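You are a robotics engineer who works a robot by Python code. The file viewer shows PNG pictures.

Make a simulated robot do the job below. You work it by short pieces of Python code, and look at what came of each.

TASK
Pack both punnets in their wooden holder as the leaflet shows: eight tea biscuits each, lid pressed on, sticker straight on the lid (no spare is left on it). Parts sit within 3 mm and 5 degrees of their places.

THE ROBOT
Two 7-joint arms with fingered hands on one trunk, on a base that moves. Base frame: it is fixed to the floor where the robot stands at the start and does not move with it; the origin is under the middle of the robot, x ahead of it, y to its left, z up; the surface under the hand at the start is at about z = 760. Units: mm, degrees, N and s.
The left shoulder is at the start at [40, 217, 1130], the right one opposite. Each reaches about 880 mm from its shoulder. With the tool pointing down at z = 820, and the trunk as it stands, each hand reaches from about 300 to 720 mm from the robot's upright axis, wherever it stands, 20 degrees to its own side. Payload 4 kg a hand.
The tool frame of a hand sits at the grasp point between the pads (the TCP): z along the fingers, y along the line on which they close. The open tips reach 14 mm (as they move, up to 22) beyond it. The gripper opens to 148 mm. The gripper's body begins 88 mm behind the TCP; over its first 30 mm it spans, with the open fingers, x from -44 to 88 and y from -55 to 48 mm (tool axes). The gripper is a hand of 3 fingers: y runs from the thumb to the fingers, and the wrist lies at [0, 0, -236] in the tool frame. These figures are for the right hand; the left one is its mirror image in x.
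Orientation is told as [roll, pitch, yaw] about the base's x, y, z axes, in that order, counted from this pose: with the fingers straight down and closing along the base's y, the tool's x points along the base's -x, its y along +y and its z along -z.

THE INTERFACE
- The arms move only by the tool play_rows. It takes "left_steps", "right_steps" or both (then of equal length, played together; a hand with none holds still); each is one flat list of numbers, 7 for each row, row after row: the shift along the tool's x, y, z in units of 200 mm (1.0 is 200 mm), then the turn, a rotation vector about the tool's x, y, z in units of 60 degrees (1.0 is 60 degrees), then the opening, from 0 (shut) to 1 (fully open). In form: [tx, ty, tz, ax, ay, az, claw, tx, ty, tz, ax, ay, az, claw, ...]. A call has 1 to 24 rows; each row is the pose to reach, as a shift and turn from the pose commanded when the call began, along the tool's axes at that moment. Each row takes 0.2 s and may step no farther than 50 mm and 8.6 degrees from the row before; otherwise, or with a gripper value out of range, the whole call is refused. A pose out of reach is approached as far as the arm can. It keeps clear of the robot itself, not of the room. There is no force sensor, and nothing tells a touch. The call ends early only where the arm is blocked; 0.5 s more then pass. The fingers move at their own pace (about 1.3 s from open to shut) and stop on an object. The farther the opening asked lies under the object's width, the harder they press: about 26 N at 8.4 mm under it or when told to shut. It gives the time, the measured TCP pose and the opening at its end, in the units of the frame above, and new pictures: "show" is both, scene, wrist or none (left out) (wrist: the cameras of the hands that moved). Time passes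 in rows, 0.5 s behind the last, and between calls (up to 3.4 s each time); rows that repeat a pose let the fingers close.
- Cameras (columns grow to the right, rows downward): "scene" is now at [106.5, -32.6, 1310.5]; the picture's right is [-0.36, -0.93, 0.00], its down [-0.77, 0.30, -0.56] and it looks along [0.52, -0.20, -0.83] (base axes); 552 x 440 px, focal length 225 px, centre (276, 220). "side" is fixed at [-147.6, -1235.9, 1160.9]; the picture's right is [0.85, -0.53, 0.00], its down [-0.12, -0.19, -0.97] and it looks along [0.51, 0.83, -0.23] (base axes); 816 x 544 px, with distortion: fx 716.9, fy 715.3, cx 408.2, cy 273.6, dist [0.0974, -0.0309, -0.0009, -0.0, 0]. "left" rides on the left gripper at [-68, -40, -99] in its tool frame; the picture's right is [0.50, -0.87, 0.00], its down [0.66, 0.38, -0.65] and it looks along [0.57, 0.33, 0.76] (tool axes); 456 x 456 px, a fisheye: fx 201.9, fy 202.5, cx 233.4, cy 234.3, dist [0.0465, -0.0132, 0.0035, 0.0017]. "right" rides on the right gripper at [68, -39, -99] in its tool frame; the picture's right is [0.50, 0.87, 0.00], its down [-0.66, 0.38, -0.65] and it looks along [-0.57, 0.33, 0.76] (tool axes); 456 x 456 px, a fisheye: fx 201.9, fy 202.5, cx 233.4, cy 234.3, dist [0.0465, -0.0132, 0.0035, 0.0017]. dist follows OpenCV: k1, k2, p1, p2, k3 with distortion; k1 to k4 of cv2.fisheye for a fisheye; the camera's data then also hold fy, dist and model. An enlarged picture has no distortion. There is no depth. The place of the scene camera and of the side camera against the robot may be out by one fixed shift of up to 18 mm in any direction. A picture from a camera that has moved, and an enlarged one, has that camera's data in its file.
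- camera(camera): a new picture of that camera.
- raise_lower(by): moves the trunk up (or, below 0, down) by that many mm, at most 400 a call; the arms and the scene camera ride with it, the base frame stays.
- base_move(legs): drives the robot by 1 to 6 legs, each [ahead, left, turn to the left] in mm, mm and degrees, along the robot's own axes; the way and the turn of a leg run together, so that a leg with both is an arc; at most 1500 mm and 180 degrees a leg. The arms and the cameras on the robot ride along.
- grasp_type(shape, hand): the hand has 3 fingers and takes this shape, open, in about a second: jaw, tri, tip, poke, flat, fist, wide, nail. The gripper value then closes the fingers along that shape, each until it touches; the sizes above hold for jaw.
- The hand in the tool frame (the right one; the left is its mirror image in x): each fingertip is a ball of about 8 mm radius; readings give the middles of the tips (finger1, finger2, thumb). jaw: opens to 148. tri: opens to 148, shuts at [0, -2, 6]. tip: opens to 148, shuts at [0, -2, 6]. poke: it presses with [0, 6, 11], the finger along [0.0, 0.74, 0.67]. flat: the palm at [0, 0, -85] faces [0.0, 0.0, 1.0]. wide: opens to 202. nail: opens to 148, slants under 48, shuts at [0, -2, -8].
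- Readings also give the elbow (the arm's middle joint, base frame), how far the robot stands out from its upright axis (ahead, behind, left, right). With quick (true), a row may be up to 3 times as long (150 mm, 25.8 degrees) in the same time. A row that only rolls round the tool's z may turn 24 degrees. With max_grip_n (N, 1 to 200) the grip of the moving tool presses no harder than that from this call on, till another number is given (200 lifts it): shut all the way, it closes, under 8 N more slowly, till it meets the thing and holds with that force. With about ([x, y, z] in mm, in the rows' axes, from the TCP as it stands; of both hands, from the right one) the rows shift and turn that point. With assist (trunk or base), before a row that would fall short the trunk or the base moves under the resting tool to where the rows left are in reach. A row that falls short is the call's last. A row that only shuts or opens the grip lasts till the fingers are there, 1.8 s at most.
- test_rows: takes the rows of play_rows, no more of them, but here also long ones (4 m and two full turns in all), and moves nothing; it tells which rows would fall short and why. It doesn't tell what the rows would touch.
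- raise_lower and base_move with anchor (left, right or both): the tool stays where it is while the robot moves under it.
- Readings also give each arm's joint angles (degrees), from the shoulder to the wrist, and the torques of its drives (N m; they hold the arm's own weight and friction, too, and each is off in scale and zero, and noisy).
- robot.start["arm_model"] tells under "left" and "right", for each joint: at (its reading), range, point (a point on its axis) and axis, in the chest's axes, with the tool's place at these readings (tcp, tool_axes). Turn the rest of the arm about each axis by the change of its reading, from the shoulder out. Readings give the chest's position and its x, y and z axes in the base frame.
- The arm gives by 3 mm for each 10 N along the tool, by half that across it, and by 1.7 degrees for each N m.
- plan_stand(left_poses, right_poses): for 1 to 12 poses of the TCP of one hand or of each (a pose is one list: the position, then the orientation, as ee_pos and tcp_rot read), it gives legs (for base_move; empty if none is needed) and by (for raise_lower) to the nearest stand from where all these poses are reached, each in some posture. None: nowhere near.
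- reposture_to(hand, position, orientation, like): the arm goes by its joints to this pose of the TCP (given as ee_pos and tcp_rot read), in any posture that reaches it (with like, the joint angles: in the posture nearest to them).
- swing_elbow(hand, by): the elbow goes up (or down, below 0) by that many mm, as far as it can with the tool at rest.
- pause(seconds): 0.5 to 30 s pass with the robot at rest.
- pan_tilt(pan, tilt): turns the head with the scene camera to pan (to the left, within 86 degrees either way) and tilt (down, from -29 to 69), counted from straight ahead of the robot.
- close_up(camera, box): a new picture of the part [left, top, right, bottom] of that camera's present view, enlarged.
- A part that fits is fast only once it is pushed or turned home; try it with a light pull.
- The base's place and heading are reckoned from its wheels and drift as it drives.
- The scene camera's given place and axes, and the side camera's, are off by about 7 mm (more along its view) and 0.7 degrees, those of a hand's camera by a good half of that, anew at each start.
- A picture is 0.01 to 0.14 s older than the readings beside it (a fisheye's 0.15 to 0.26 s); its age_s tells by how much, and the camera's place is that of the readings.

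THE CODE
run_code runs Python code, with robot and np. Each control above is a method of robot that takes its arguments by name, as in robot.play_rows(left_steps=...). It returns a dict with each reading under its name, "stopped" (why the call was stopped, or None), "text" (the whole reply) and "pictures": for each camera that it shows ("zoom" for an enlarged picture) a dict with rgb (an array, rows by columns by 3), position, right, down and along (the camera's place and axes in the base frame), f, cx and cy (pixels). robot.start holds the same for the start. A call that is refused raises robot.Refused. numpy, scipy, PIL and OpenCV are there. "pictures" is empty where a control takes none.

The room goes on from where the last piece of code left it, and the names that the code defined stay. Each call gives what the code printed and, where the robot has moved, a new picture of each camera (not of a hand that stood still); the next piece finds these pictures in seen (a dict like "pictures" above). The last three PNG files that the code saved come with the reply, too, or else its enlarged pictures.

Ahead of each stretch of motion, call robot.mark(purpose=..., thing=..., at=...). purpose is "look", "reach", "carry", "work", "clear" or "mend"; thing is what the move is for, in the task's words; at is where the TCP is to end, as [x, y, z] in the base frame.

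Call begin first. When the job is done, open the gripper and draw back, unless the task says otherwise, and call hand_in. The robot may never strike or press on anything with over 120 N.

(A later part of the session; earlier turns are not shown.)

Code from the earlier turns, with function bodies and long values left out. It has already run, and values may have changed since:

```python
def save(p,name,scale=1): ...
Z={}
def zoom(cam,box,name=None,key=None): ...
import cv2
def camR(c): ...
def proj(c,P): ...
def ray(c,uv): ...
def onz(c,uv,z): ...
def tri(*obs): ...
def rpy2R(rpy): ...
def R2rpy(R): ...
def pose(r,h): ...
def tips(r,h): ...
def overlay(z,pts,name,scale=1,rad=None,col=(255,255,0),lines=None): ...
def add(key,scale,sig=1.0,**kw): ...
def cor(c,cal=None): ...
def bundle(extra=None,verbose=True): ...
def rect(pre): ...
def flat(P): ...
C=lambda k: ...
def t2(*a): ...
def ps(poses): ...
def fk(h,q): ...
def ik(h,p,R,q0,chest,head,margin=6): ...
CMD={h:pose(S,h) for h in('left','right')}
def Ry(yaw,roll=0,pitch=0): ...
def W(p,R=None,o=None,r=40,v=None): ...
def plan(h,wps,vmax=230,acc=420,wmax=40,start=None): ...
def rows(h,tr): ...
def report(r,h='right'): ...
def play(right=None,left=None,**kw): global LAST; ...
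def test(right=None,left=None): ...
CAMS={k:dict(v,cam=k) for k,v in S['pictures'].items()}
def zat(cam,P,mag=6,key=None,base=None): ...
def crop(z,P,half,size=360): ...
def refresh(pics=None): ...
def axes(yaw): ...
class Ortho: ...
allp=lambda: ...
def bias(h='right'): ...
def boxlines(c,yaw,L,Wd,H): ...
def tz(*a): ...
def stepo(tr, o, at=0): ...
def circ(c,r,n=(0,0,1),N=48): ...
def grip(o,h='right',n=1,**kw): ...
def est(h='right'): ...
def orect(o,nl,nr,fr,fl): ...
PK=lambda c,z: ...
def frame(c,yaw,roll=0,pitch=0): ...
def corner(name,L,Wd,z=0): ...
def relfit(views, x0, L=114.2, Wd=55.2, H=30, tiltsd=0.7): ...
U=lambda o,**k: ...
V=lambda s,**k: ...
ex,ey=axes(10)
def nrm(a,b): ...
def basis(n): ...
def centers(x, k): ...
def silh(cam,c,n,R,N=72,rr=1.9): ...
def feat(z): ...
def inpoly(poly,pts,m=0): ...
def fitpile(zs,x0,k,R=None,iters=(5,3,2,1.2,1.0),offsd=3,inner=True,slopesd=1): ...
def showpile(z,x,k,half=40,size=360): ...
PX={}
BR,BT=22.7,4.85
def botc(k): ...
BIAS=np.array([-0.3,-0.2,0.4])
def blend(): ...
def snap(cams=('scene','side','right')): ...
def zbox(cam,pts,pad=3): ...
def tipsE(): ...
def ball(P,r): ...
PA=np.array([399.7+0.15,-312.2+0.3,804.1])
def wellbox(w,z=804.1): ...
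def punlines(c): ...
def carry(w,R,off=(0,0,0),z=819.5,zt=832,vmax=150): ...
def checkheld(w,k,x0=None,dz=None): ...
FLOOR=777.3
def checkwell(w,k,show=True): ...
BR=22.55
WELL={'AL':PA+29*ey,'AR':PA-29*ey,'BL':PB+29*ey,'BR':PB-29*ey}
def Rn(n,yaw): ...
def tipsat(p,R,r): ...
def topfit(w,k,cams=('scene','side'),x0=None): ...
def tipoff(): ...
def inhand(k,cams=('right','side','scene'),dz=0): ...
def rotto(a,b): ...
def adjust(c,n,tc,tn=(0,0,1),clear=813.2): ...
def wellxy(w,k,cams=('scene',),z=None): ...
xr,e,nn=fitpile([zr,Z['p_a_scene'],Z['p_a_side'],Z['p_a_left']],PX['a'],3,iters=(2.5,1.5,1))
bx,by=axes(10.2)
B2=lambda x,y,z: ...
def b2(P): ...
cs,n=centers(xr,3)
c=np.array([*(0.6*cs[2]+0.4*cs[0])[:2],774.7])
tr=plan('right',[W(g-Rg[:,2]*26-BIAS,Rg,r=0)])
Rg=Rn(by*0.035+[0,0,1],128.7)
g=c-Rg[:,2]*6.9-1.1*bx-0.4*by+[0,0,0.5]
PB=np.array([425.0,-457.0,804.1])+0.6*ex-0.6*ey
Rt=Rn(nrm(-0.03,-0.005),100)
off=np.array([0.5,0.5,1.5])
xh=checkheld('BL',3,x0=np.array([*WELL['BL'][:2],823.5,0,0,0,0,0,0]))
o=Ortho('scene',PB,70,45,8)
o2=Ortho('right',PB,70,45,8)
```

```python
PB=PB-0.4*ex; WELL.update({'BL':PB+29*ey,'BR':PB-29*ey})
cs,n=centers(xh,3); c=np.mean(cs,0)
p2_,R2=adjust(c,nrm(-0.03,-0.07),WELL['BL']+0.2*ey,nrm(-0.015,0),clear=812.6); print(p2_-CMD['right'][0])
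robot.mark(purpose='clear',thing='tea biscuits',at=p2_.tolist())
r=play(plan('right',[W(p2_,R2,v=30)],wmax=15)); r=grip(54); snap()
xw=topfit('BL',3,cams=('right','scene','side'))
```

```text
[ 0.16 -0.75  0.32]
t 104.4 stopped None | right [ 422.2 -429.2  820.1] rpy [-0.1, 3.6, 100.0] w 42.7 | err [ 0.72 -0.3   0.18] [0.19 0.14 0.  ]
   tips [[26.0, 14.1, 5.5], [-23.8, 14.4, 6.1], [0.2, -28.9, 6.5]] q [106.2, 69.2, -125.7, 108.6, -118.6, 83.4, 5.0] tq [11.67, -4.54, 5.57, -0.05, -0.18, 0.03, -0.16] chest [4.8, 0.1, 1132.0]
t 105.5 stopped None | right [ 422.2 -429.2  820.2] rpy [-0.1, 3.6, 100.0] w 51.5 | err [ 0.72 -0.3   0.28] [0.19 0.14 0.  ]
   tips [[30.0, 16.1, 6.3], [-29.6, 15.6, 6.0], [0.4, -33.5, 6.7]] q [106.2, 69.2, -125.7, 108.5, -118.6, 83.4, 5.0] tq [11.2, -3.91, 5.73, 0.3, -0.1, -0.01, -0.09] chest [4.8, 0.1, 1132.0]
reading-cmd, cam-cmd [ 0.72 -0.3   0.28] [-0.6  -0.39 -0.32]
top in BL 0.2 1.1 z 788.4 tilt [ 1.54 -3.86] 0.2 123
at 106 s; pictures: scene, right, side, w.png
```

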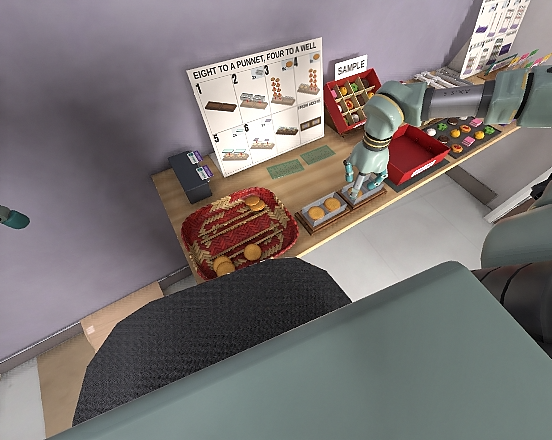

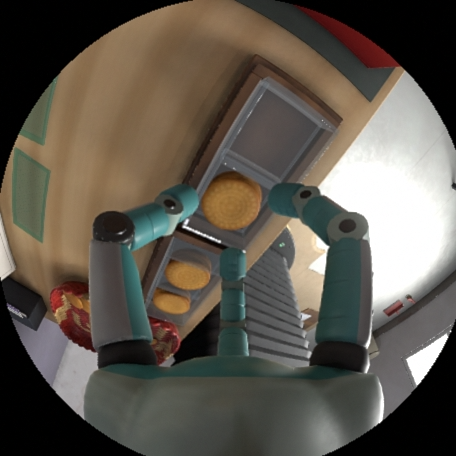

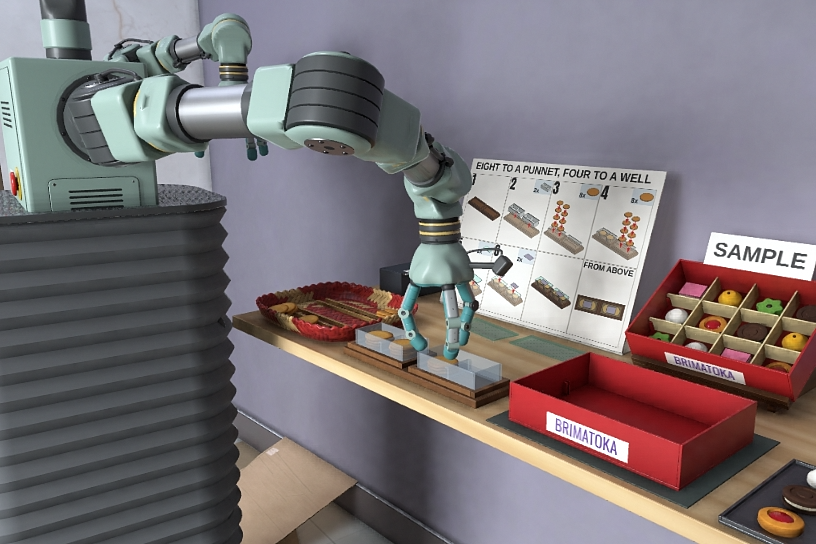

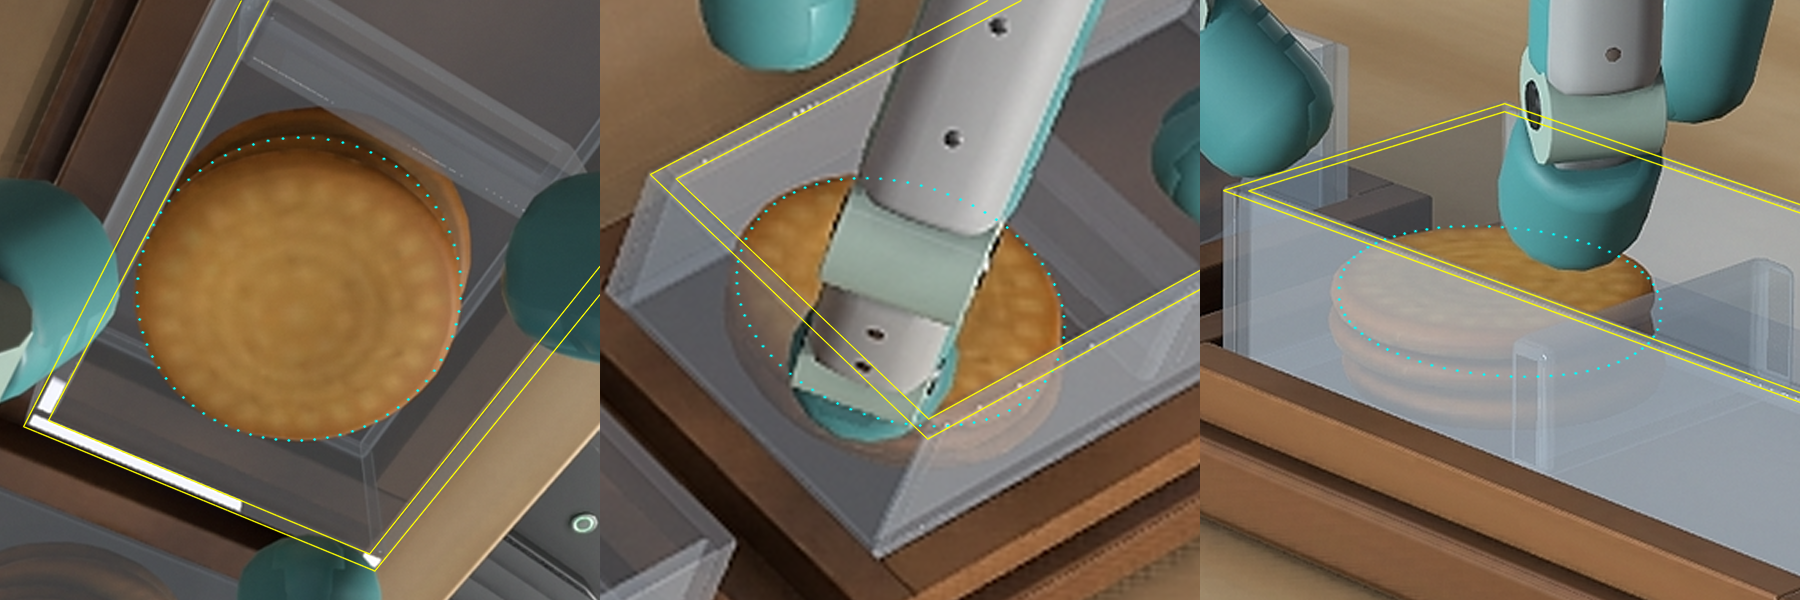

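```python
ce=centers(PX['e'],3)[0][2]; Rg=Rn(nrm(-0.14,-0.025),100.2); g=np.array([ce[0],ce[1],772.5])-Rg[:,2]*7.3
robot.mark(purpose='reach',thing='tea biscuit',at=g.tolist())
p,R=CMD['right']
tr=plan('right',[W([p[0],p[1],838],R,r=18,v=100),W(g-Rg[:,2]*60,Rg,r=20),W(g-Rg[:,2]*28-BIAS,v=90)],vmax=220)
r=play(tr); snap()
zs=[zbox(cam,ball(ce,38)) for cam in('right','side')]
xb,e,nn=fitpile(zs,list(ce)+list(PX['e'][3:5]),1,iters=(2.5,1.5,1),slopesd=0.05); print(ce,xb,e,nn)
save(np.hstack([showpile(z,xb,1,40,420) for z in zs]),'h.png')
save(wellxy('BL',3),'w.png')
o=Ortho('scene',[PB[0],PB[1],779.6],70,42,9); save(o.draw(lines=[circ([*WELL['BL'][:2],779.6],BR)]),'b.png')
```

```text
t 109.3 stopped None | right [353.2 -82.1 808.1] rpy [-8.0, 0.0, 99.9] w 53.6 | err [ 0.54 -0.77  1.05] [-0.01  0.09 -0.3 ]
   tips [[30.4, 17.8, 6.1], [-30.1, 16.5, 6.2], [-0.3, -35.1, 5.5]] q [90.2, 25.5, -110.4, 134.1, -140.0, 92.2, 74.9] tq [14.93, 0.09, 4.92, 1.71, -0.26, -0.09, -0.12] chest [5.8, 0.4, 1128.2]
reading-cmd, cam-cmd [ 0.54 -0.77  1.05] [-0.38  0.36 -0.11]
[357.25 -80.66 771.81] [354.82 -81.59 773.33  -0.22  -0.03] 0.11426737304887434 98
well BL biscuit 3 offset -0.5 3.1 rms 0.11 32
at 109 s; pictures: scene, right, side, h.png, w.png, b.png
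```

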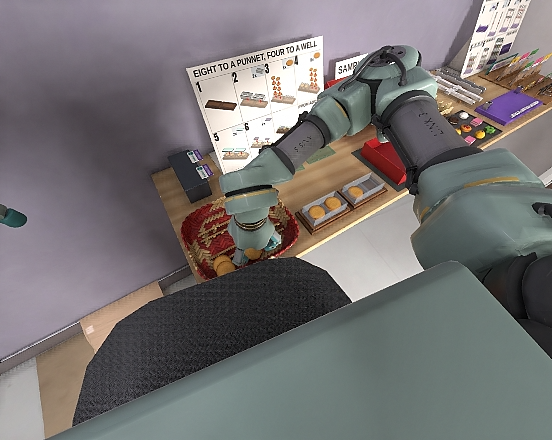

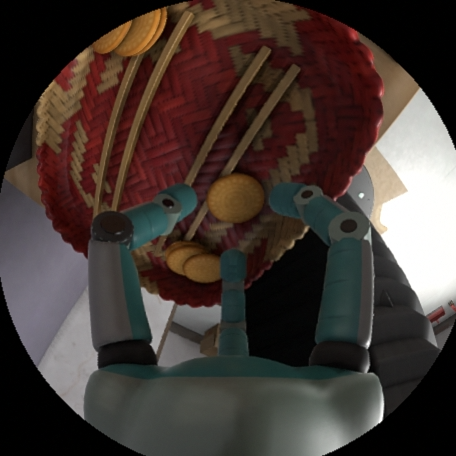

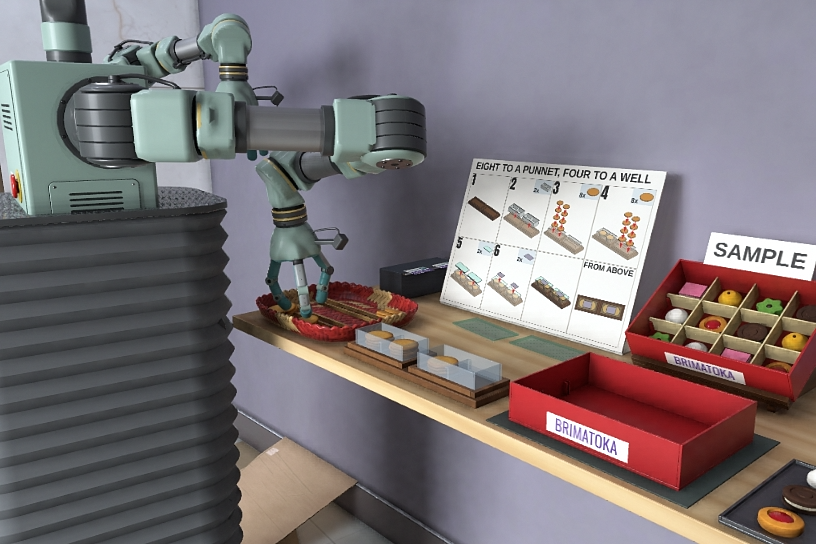

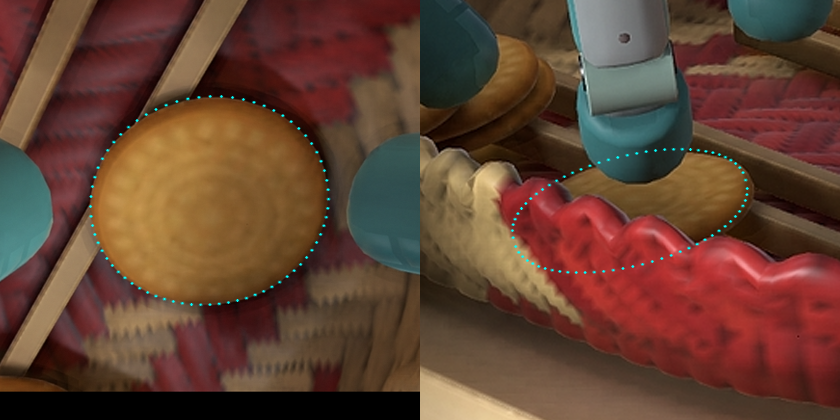

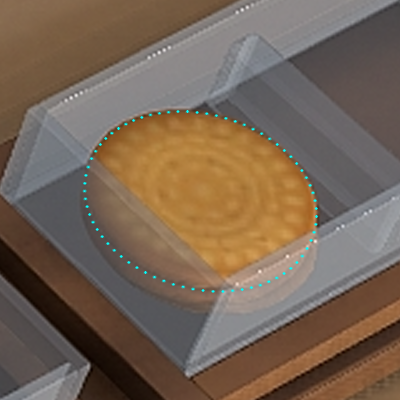

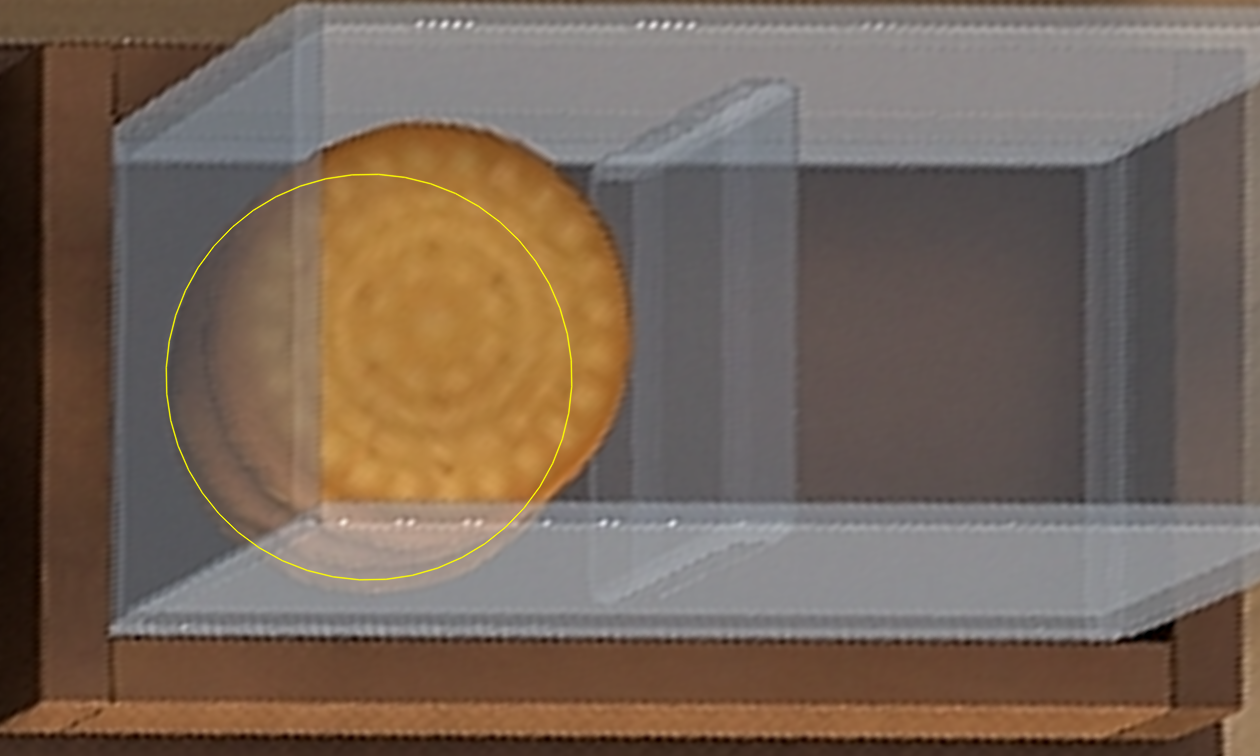

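```python
print(o.px(punlines(PB)[0][:4]),o.px(punlines(PB)[1][:4]))
def showwell(w,offs,cam,half=36,size=800):
    c=np.array([*WELL[w][:2],788]); z=zbox(cam,ball(c,half+8)); d=crop(z,c,half,size); im=d['rgb'].astype(float)
    im=np.clip((im-60)*1.7+50,0,255).astype(np.uint8); cam_=cor(d)
    for i,(a,b_) in enumerate(offs):
        s=silh(cam_,np.array([*(WELL[w]+a*ex+b_*ey)[:2],FLOOR-0.2+BT*(i+.5)]),np.array([0,0,1.]),BR,N=48)
        for u,v in s: cv2.circle(im,(int(round((u-.5)*16)),int(round((v-.5)*16))),14,[(255,255,255),(0,255,0),(0,255,255),(255,0,255)][i],-1,cv2.LINE_AA,4)
    for L in punlines(PA if w[0]=='A' else PB): cv2.polylines(im,[np.round((proj(cam_,L)-.5)*16).astype(np.int32)],False,(255,255,0),1,cv2.LINE_AA,4)
    return im
offs=[(-1,0),(-0.5,2.2),(-0.5,2.6)]
save(showwell('BL',offs,'scene',42,950),'a.png'); save(showwell('BL',offs,'side',42,950),'b.png')
```

```text
[[ 298.35  525.42]
 [1376.9   529.19]
 [1378.72    7.85]
 [ 300.17    4.09]] [[ 322.04  501.89]
 [1353.38  505.49]
 [1355.03   31.38]
 [ 323.7    27.78]]
at 109 s; pictures: a.png, b.png
```

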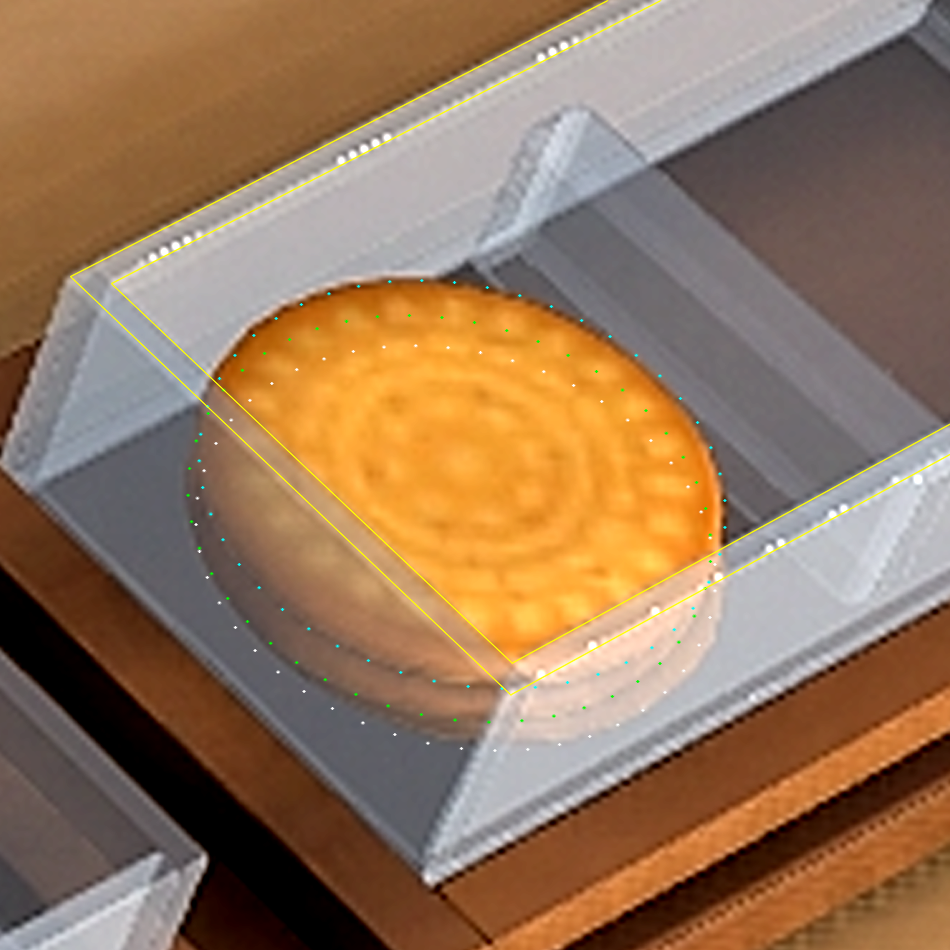

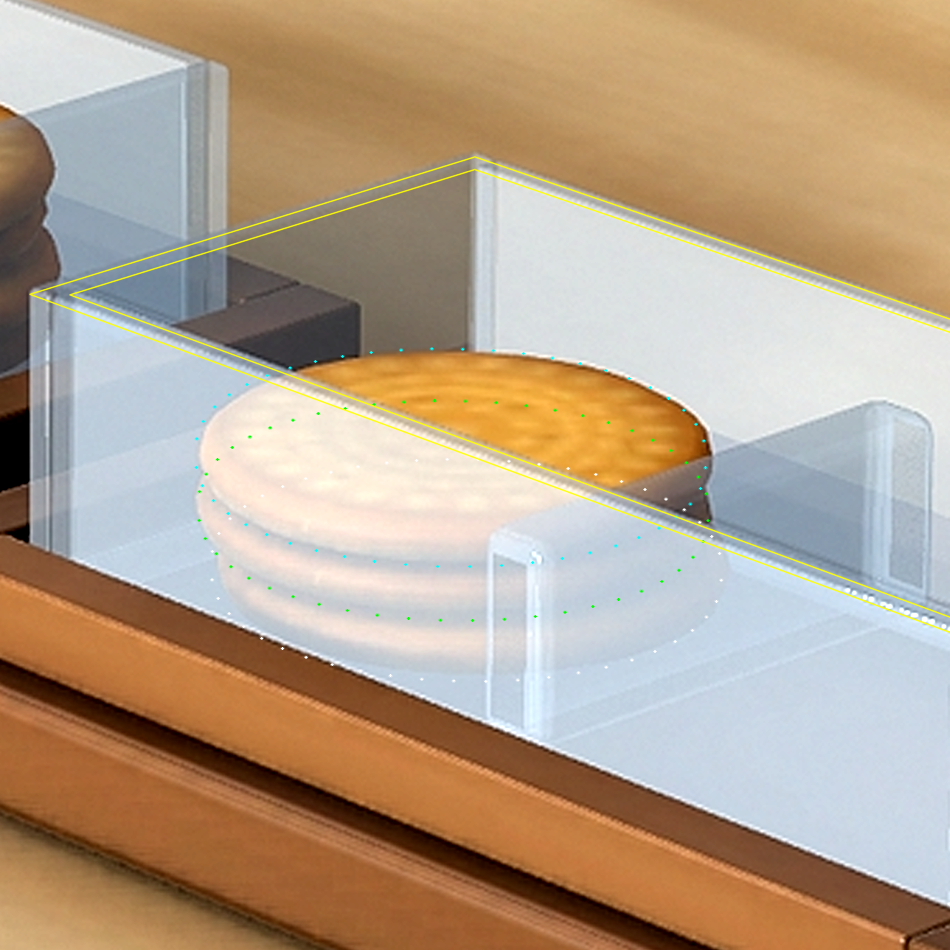

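```python
g=np.array([355.6,-81.3,772.3])-Rg[:,2]*7.3; print(tipsat(g,Rg,34.5)[:,2])
r=play(plan('right',[W(g-BIAS,Rg,v=40)]))
r=grip(35)
robot.mark(purpose='carry',thing='tea biscuit',at=[WELL['BL'][0],WELL['BL'][1],819])
r=play(plan('right',[W(g-Rg[:,2]*8-BIAS,v=15,r=0),W(g-Rg[:,2]*22-BIAS,v=35)])); snap()
off,nt=inhand(1,dz=5,cams=('right','side'))
```

```text
[771.16 771.15 778.44]
t 110.6 stopped None | right [353.6 -83.2 780.9] rpy [-7.9, 0.1, 99.9] w 54.5 | err [-1.29 -1.92  1.77] [-0.12  0.18 -0.3 ]
   tips [[30.8, 18.1, 6.3], [-30.1, 16.5, 6.2], [-0.3, -35.1, 5.5]] q [87.1, 25.3, -112.4, 131.9, -143.3, 90.9, 74.8] tq [13.07, 0.31, 3.92, 0.71, -0.37, -0.26, -0.14] chest [4.2, 0.3, 1128.4]
t 111.9 stopped None | right [353.8 -83.  780.4] rpy [-8.0, 0.1, 99.9] w 41.1 | err [-1.09 -1.72  1.27] [-0.1   0.08 -0.3 ]
   tips [[24.8, 14.4, 5.3], [-22.7, 13.7, 5.6], [-0.5, -28.3, 6.4]] q [87.0, 25.2, -112.4, 131.8, -143.5, 90.9, 74.9] tq [13.13, 0.21, 3.95, 1.67, -0.3, -0.12, -0.05] chest [4.6, 0.2, 1128.3]
t 113.6 stopped None | right [351.6 -84.3 800. ] rpy [-8.0, 0.1, 99.9] w 39.9 | err [-0.24 -2.47 -0.91] [-0.1   0.08 -0.3 ]
   tips [[23.1, 14.3, 5.4], [-20.6, 12.8, 4.7], [0.5, -26.2, 4.4]] q [89.1, 25.5, -110.7, 134.0, -141.4, 92.4, 75.0] tq [15.32, 0.25, 5.22, 1.7, -0.11, 0.03, -0.15] chest [4.4, 2.2, 1127.1]
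reading-cmd, cam-cmd [-0.24 -2.47 -0.91] [-0.55  0.65 -0.51]
tips say [ 1.68 -0.33  4.83] pictures say [array([ 2.  , -0.45,  9.47])] normal [-0.03  0.05 -1.  ] 0.23 72
at 114 s; pictures: scene, right, side, h.png
```

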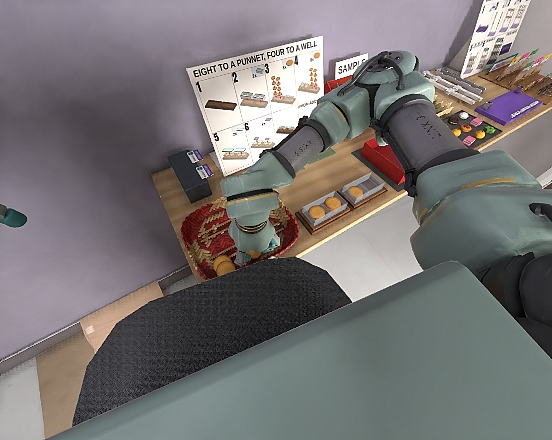

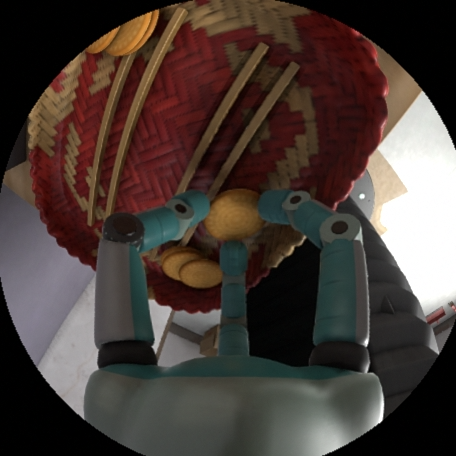

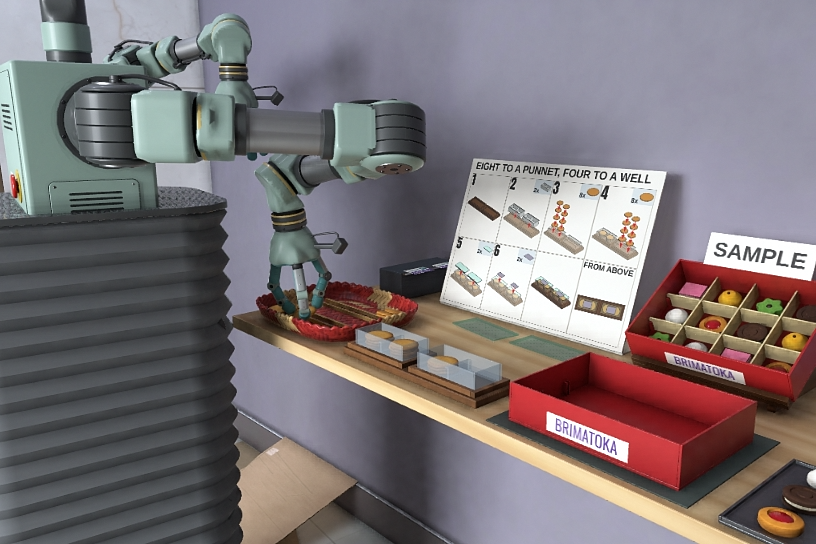

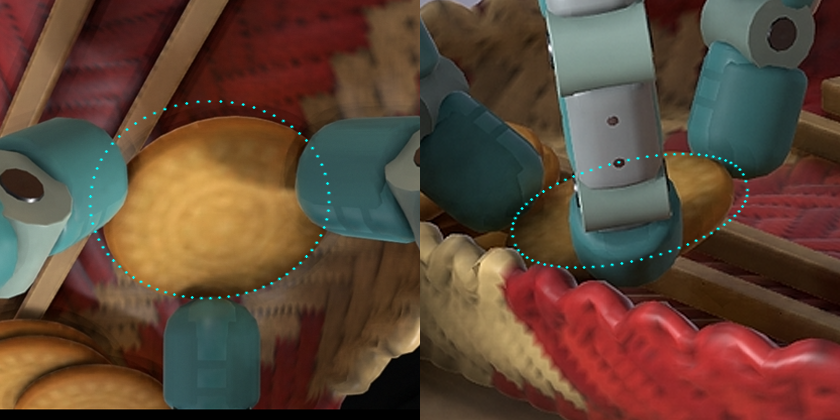

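```python
c,R=CAMS['right']['tcp'],CAMS['right']['R']
zs=[zbox(cam,ball(c-[0,0,10],38),6) for cam in('right','side')]
best=None
for nx,ny,dz in [(0,.15,10),(-.1,.12,10),(0,.12,12),(-.1,.05,11),(-.15,.15,11)]:
    n=R@np.array([nx,ny,-1.]); top=c+R@[1.5,-0.3,dz]
    xh,e,nn=fitpile(zs,list(top)+[n[0]/n[2],n[1]/n[2]],1,iters=(2,1.5,1),slopesd=0.5); print(R.T@(xh[:3]-c),R.T@nrm(*xh[3:5]),round(e,2),nn)
    if best is None or e/nn<best[0]: best=(e/nn,xh)
xh=best[1]; save(np.hstack([showpile(z,xh,1,40,700) for z in zs]),'h.png')
```

```text
[ 0.87  1.98 10.67] [-0.03  0.17 -0.99] 0.18 81
[ 1.59 -0.07  9.62] [-0.05  0.06 -1.  ] 0.39 75
[ 3.27 -0.13 10.55] [ 0.12  0.06 -0.99] 0.25 59
[ 2.02 -0.34  9.28] [-0.05  0.06 -1.  ] 0.28 73
[ 0.51  3.02 11.17] [-0.02  0.22 -0.97] 0.17 82
at 114 s; pictures: h.png
```

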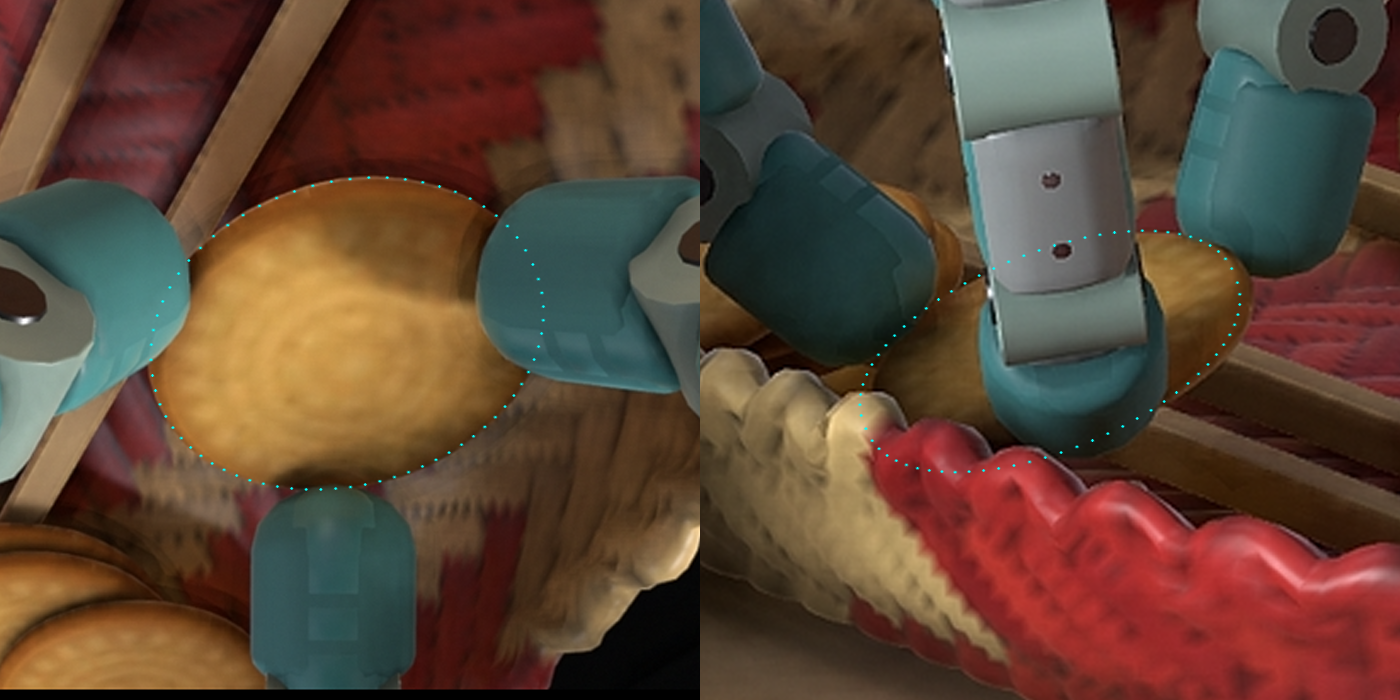

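```python
off=np.array([0.8,1.6,11.]); Rt=Rn(nrm(0.16,0.03),100); p=CMD['right'][0]; t=WELL['BL']-Rt@off; t[2]=822.6
print(tipsat(t,Rt,26)[:,2],Rt@[-.02,.2,-.98])
tr=plan('right',[W([p[0],p[1]-5,832],r=16,v=45),W([t[0],t[1],832]-BIAS,Rt,r=10),W(t-BIAS,v=40)],vmax=130,acc=170); print(len(tr))
r=play(tr); snap()
xh=checkheld('BL',1,x0=np.array([*WELL['BL'][:2],811.7,-0.03,0]))
```

```text
[818.81 818.73 812.5 ] [-0.04  0.01  1.  ]
22
t 118.9 stopped None | right [ 423.9 -429.4  822.2] rpy [9.3, 0.3, 100.3] w 39.9 | err [ 0.18 -1.99  0.  ] [-0.21  0.02  0.29]
   tips [[23.1, 14.3, 5.4], [-20.6, 12.8, 4.7], [0.5, -26.2, 4.4]] q [104.9, 63.9, -124.2, 98.7, -110.6, 92.1, -6.4] tq [13.49, -3.83, 5.88, 0.28, -0.01, 0.14, -0.07] chest [5.0, -0.0, 1125.8]
reading-cmd, cam-cmd [ 0.18 -1.99  0.  ] [-0.62 -2.35 -0.54]
  off well -1.9 -0.4 z 811.1
  tilt [-2.61  1.65] fit 0.14 135 in hand [ -5.    -0.84 -11.09]
at 119 s; pictures: scene, right, side, a.png, b.png
```

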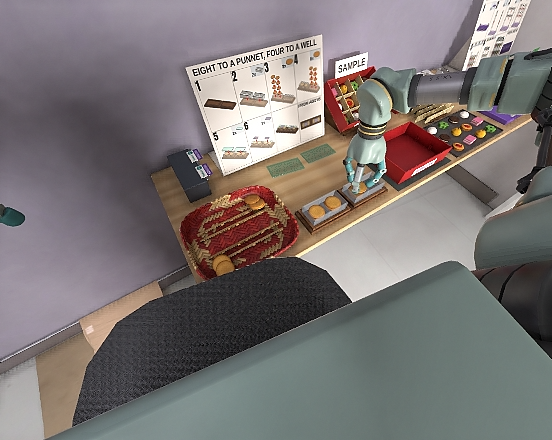

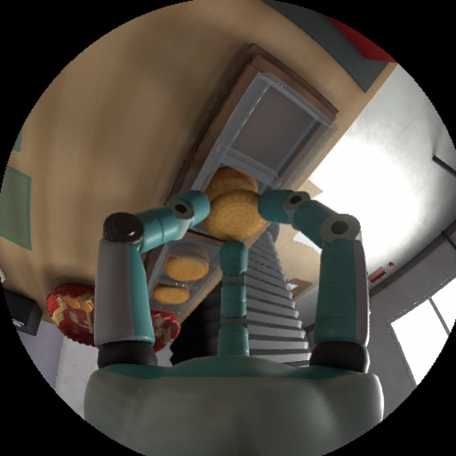

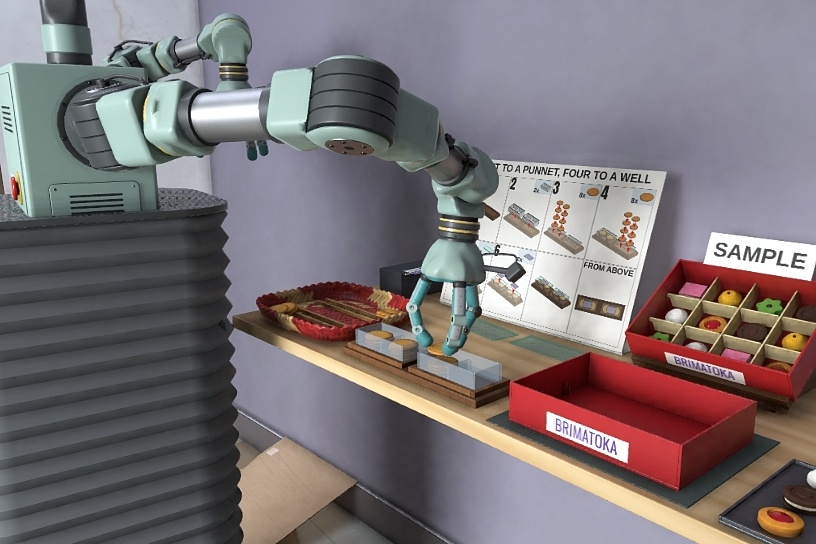

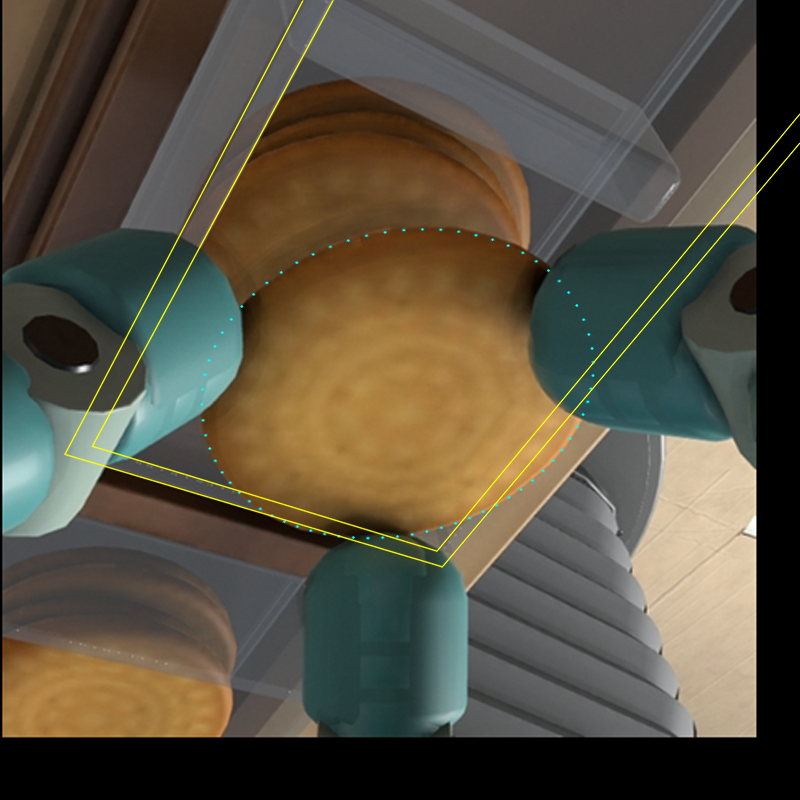

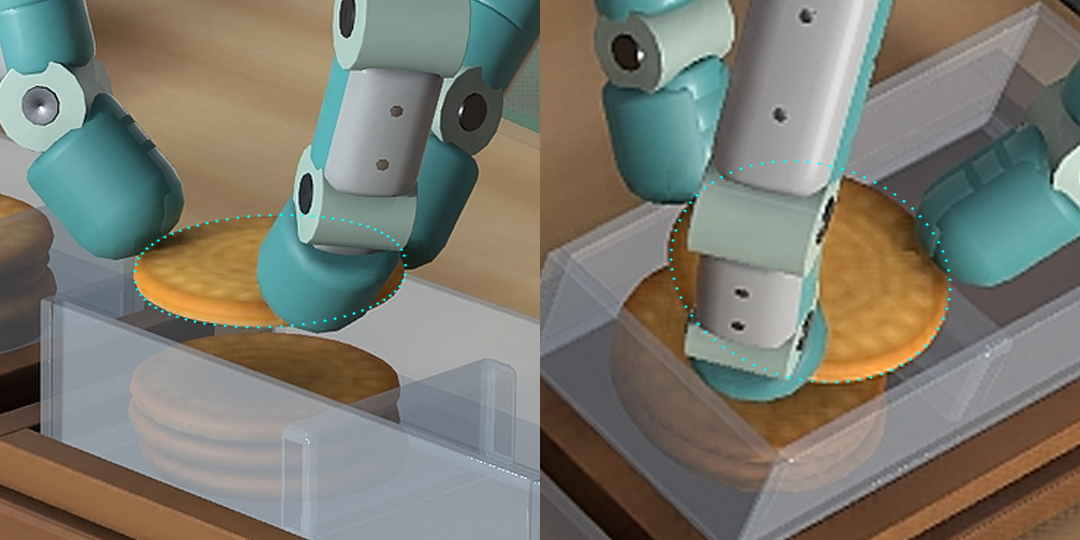

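```python
p,R=CMD['right']; q=p+2.4*ex+0.1*ey+[0,0,1.8]
robot.mark(purpose='clear',thing='tea biscuit',at=q.tolist())
r=play([(q,R,35),(q,R,35)]); r=grip(54); snap()
xw=topfit('BL',4,cams=('right','scene','side'))
# rim of the basket from two cameras, drawn at the rim's height
o1=Ortho('scene',B2(0,0,796),160,140,3.6); o2=Ortho('left',B2(0,0,796),160,140,3.6,src=Z['l_basket'])
G=[np.array([B2(x,-160,796),B2(x,160,796)]) for x in(-120,-100,100,120)]+[np.array([B2(-140,y,796),B2(140,y,796)]) for y in(-140,-120,120,140)]
save(o1.draw(lines=G),'a.png'); save(o2.draw(lines=G),'b.png')
```

```text
t 119.5 stopped None | right [ 426.  -427.2  823.5] rpy [9.4, 0.3, 100.3] w 39.9 | err [-0.06 -0.31 -0.5 ] [-0.22  0.12  0.29]
   tips [[23.1, 14.3, 5.4], [-20.6, 12.8, 4.7], [0.5, -26.2, 4.4]] q [105.0, 63.5, -124.1, 98.4, -110.4, 92.4, -6.4] tq [13.51, -4.14, 6.04, -0.45, 0.03, 0.16, -0.13] chest [5.1, 0.1, 1125.8]
t 120.5 stopped None | right [ 426.3 -427.1  823.8] rpy [9.4, 0.3, 100.3] w 53.5 | err [ 0.24 -0.21 -0.2 ] [-0.22  0.12  0.29]
   tips [[30.0, 18.0, 6.5], [-29.6, 17.6, 5.5], [0.5, -35.5, 6.3]] q [105.0, 63.5, -124.1, 98.4, -110.4, 92.4, -6.5] tq [13.02, -3.71, 5.89, -0.18, -0.06, 0.06, -0.09] chest [5.1, -0.0, 1125.8]
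reading-cmd, cam-cmd [ 0.24 -0.21 -0.2 ] [ 0.03 -0.6  -0.38]
top in BL -1.2 2.0 z 793.2 tilt [-0.82 -0.56] 0.17 132
at 121 s; pictures: scene, right, side, w.png, a.png, b.png
```

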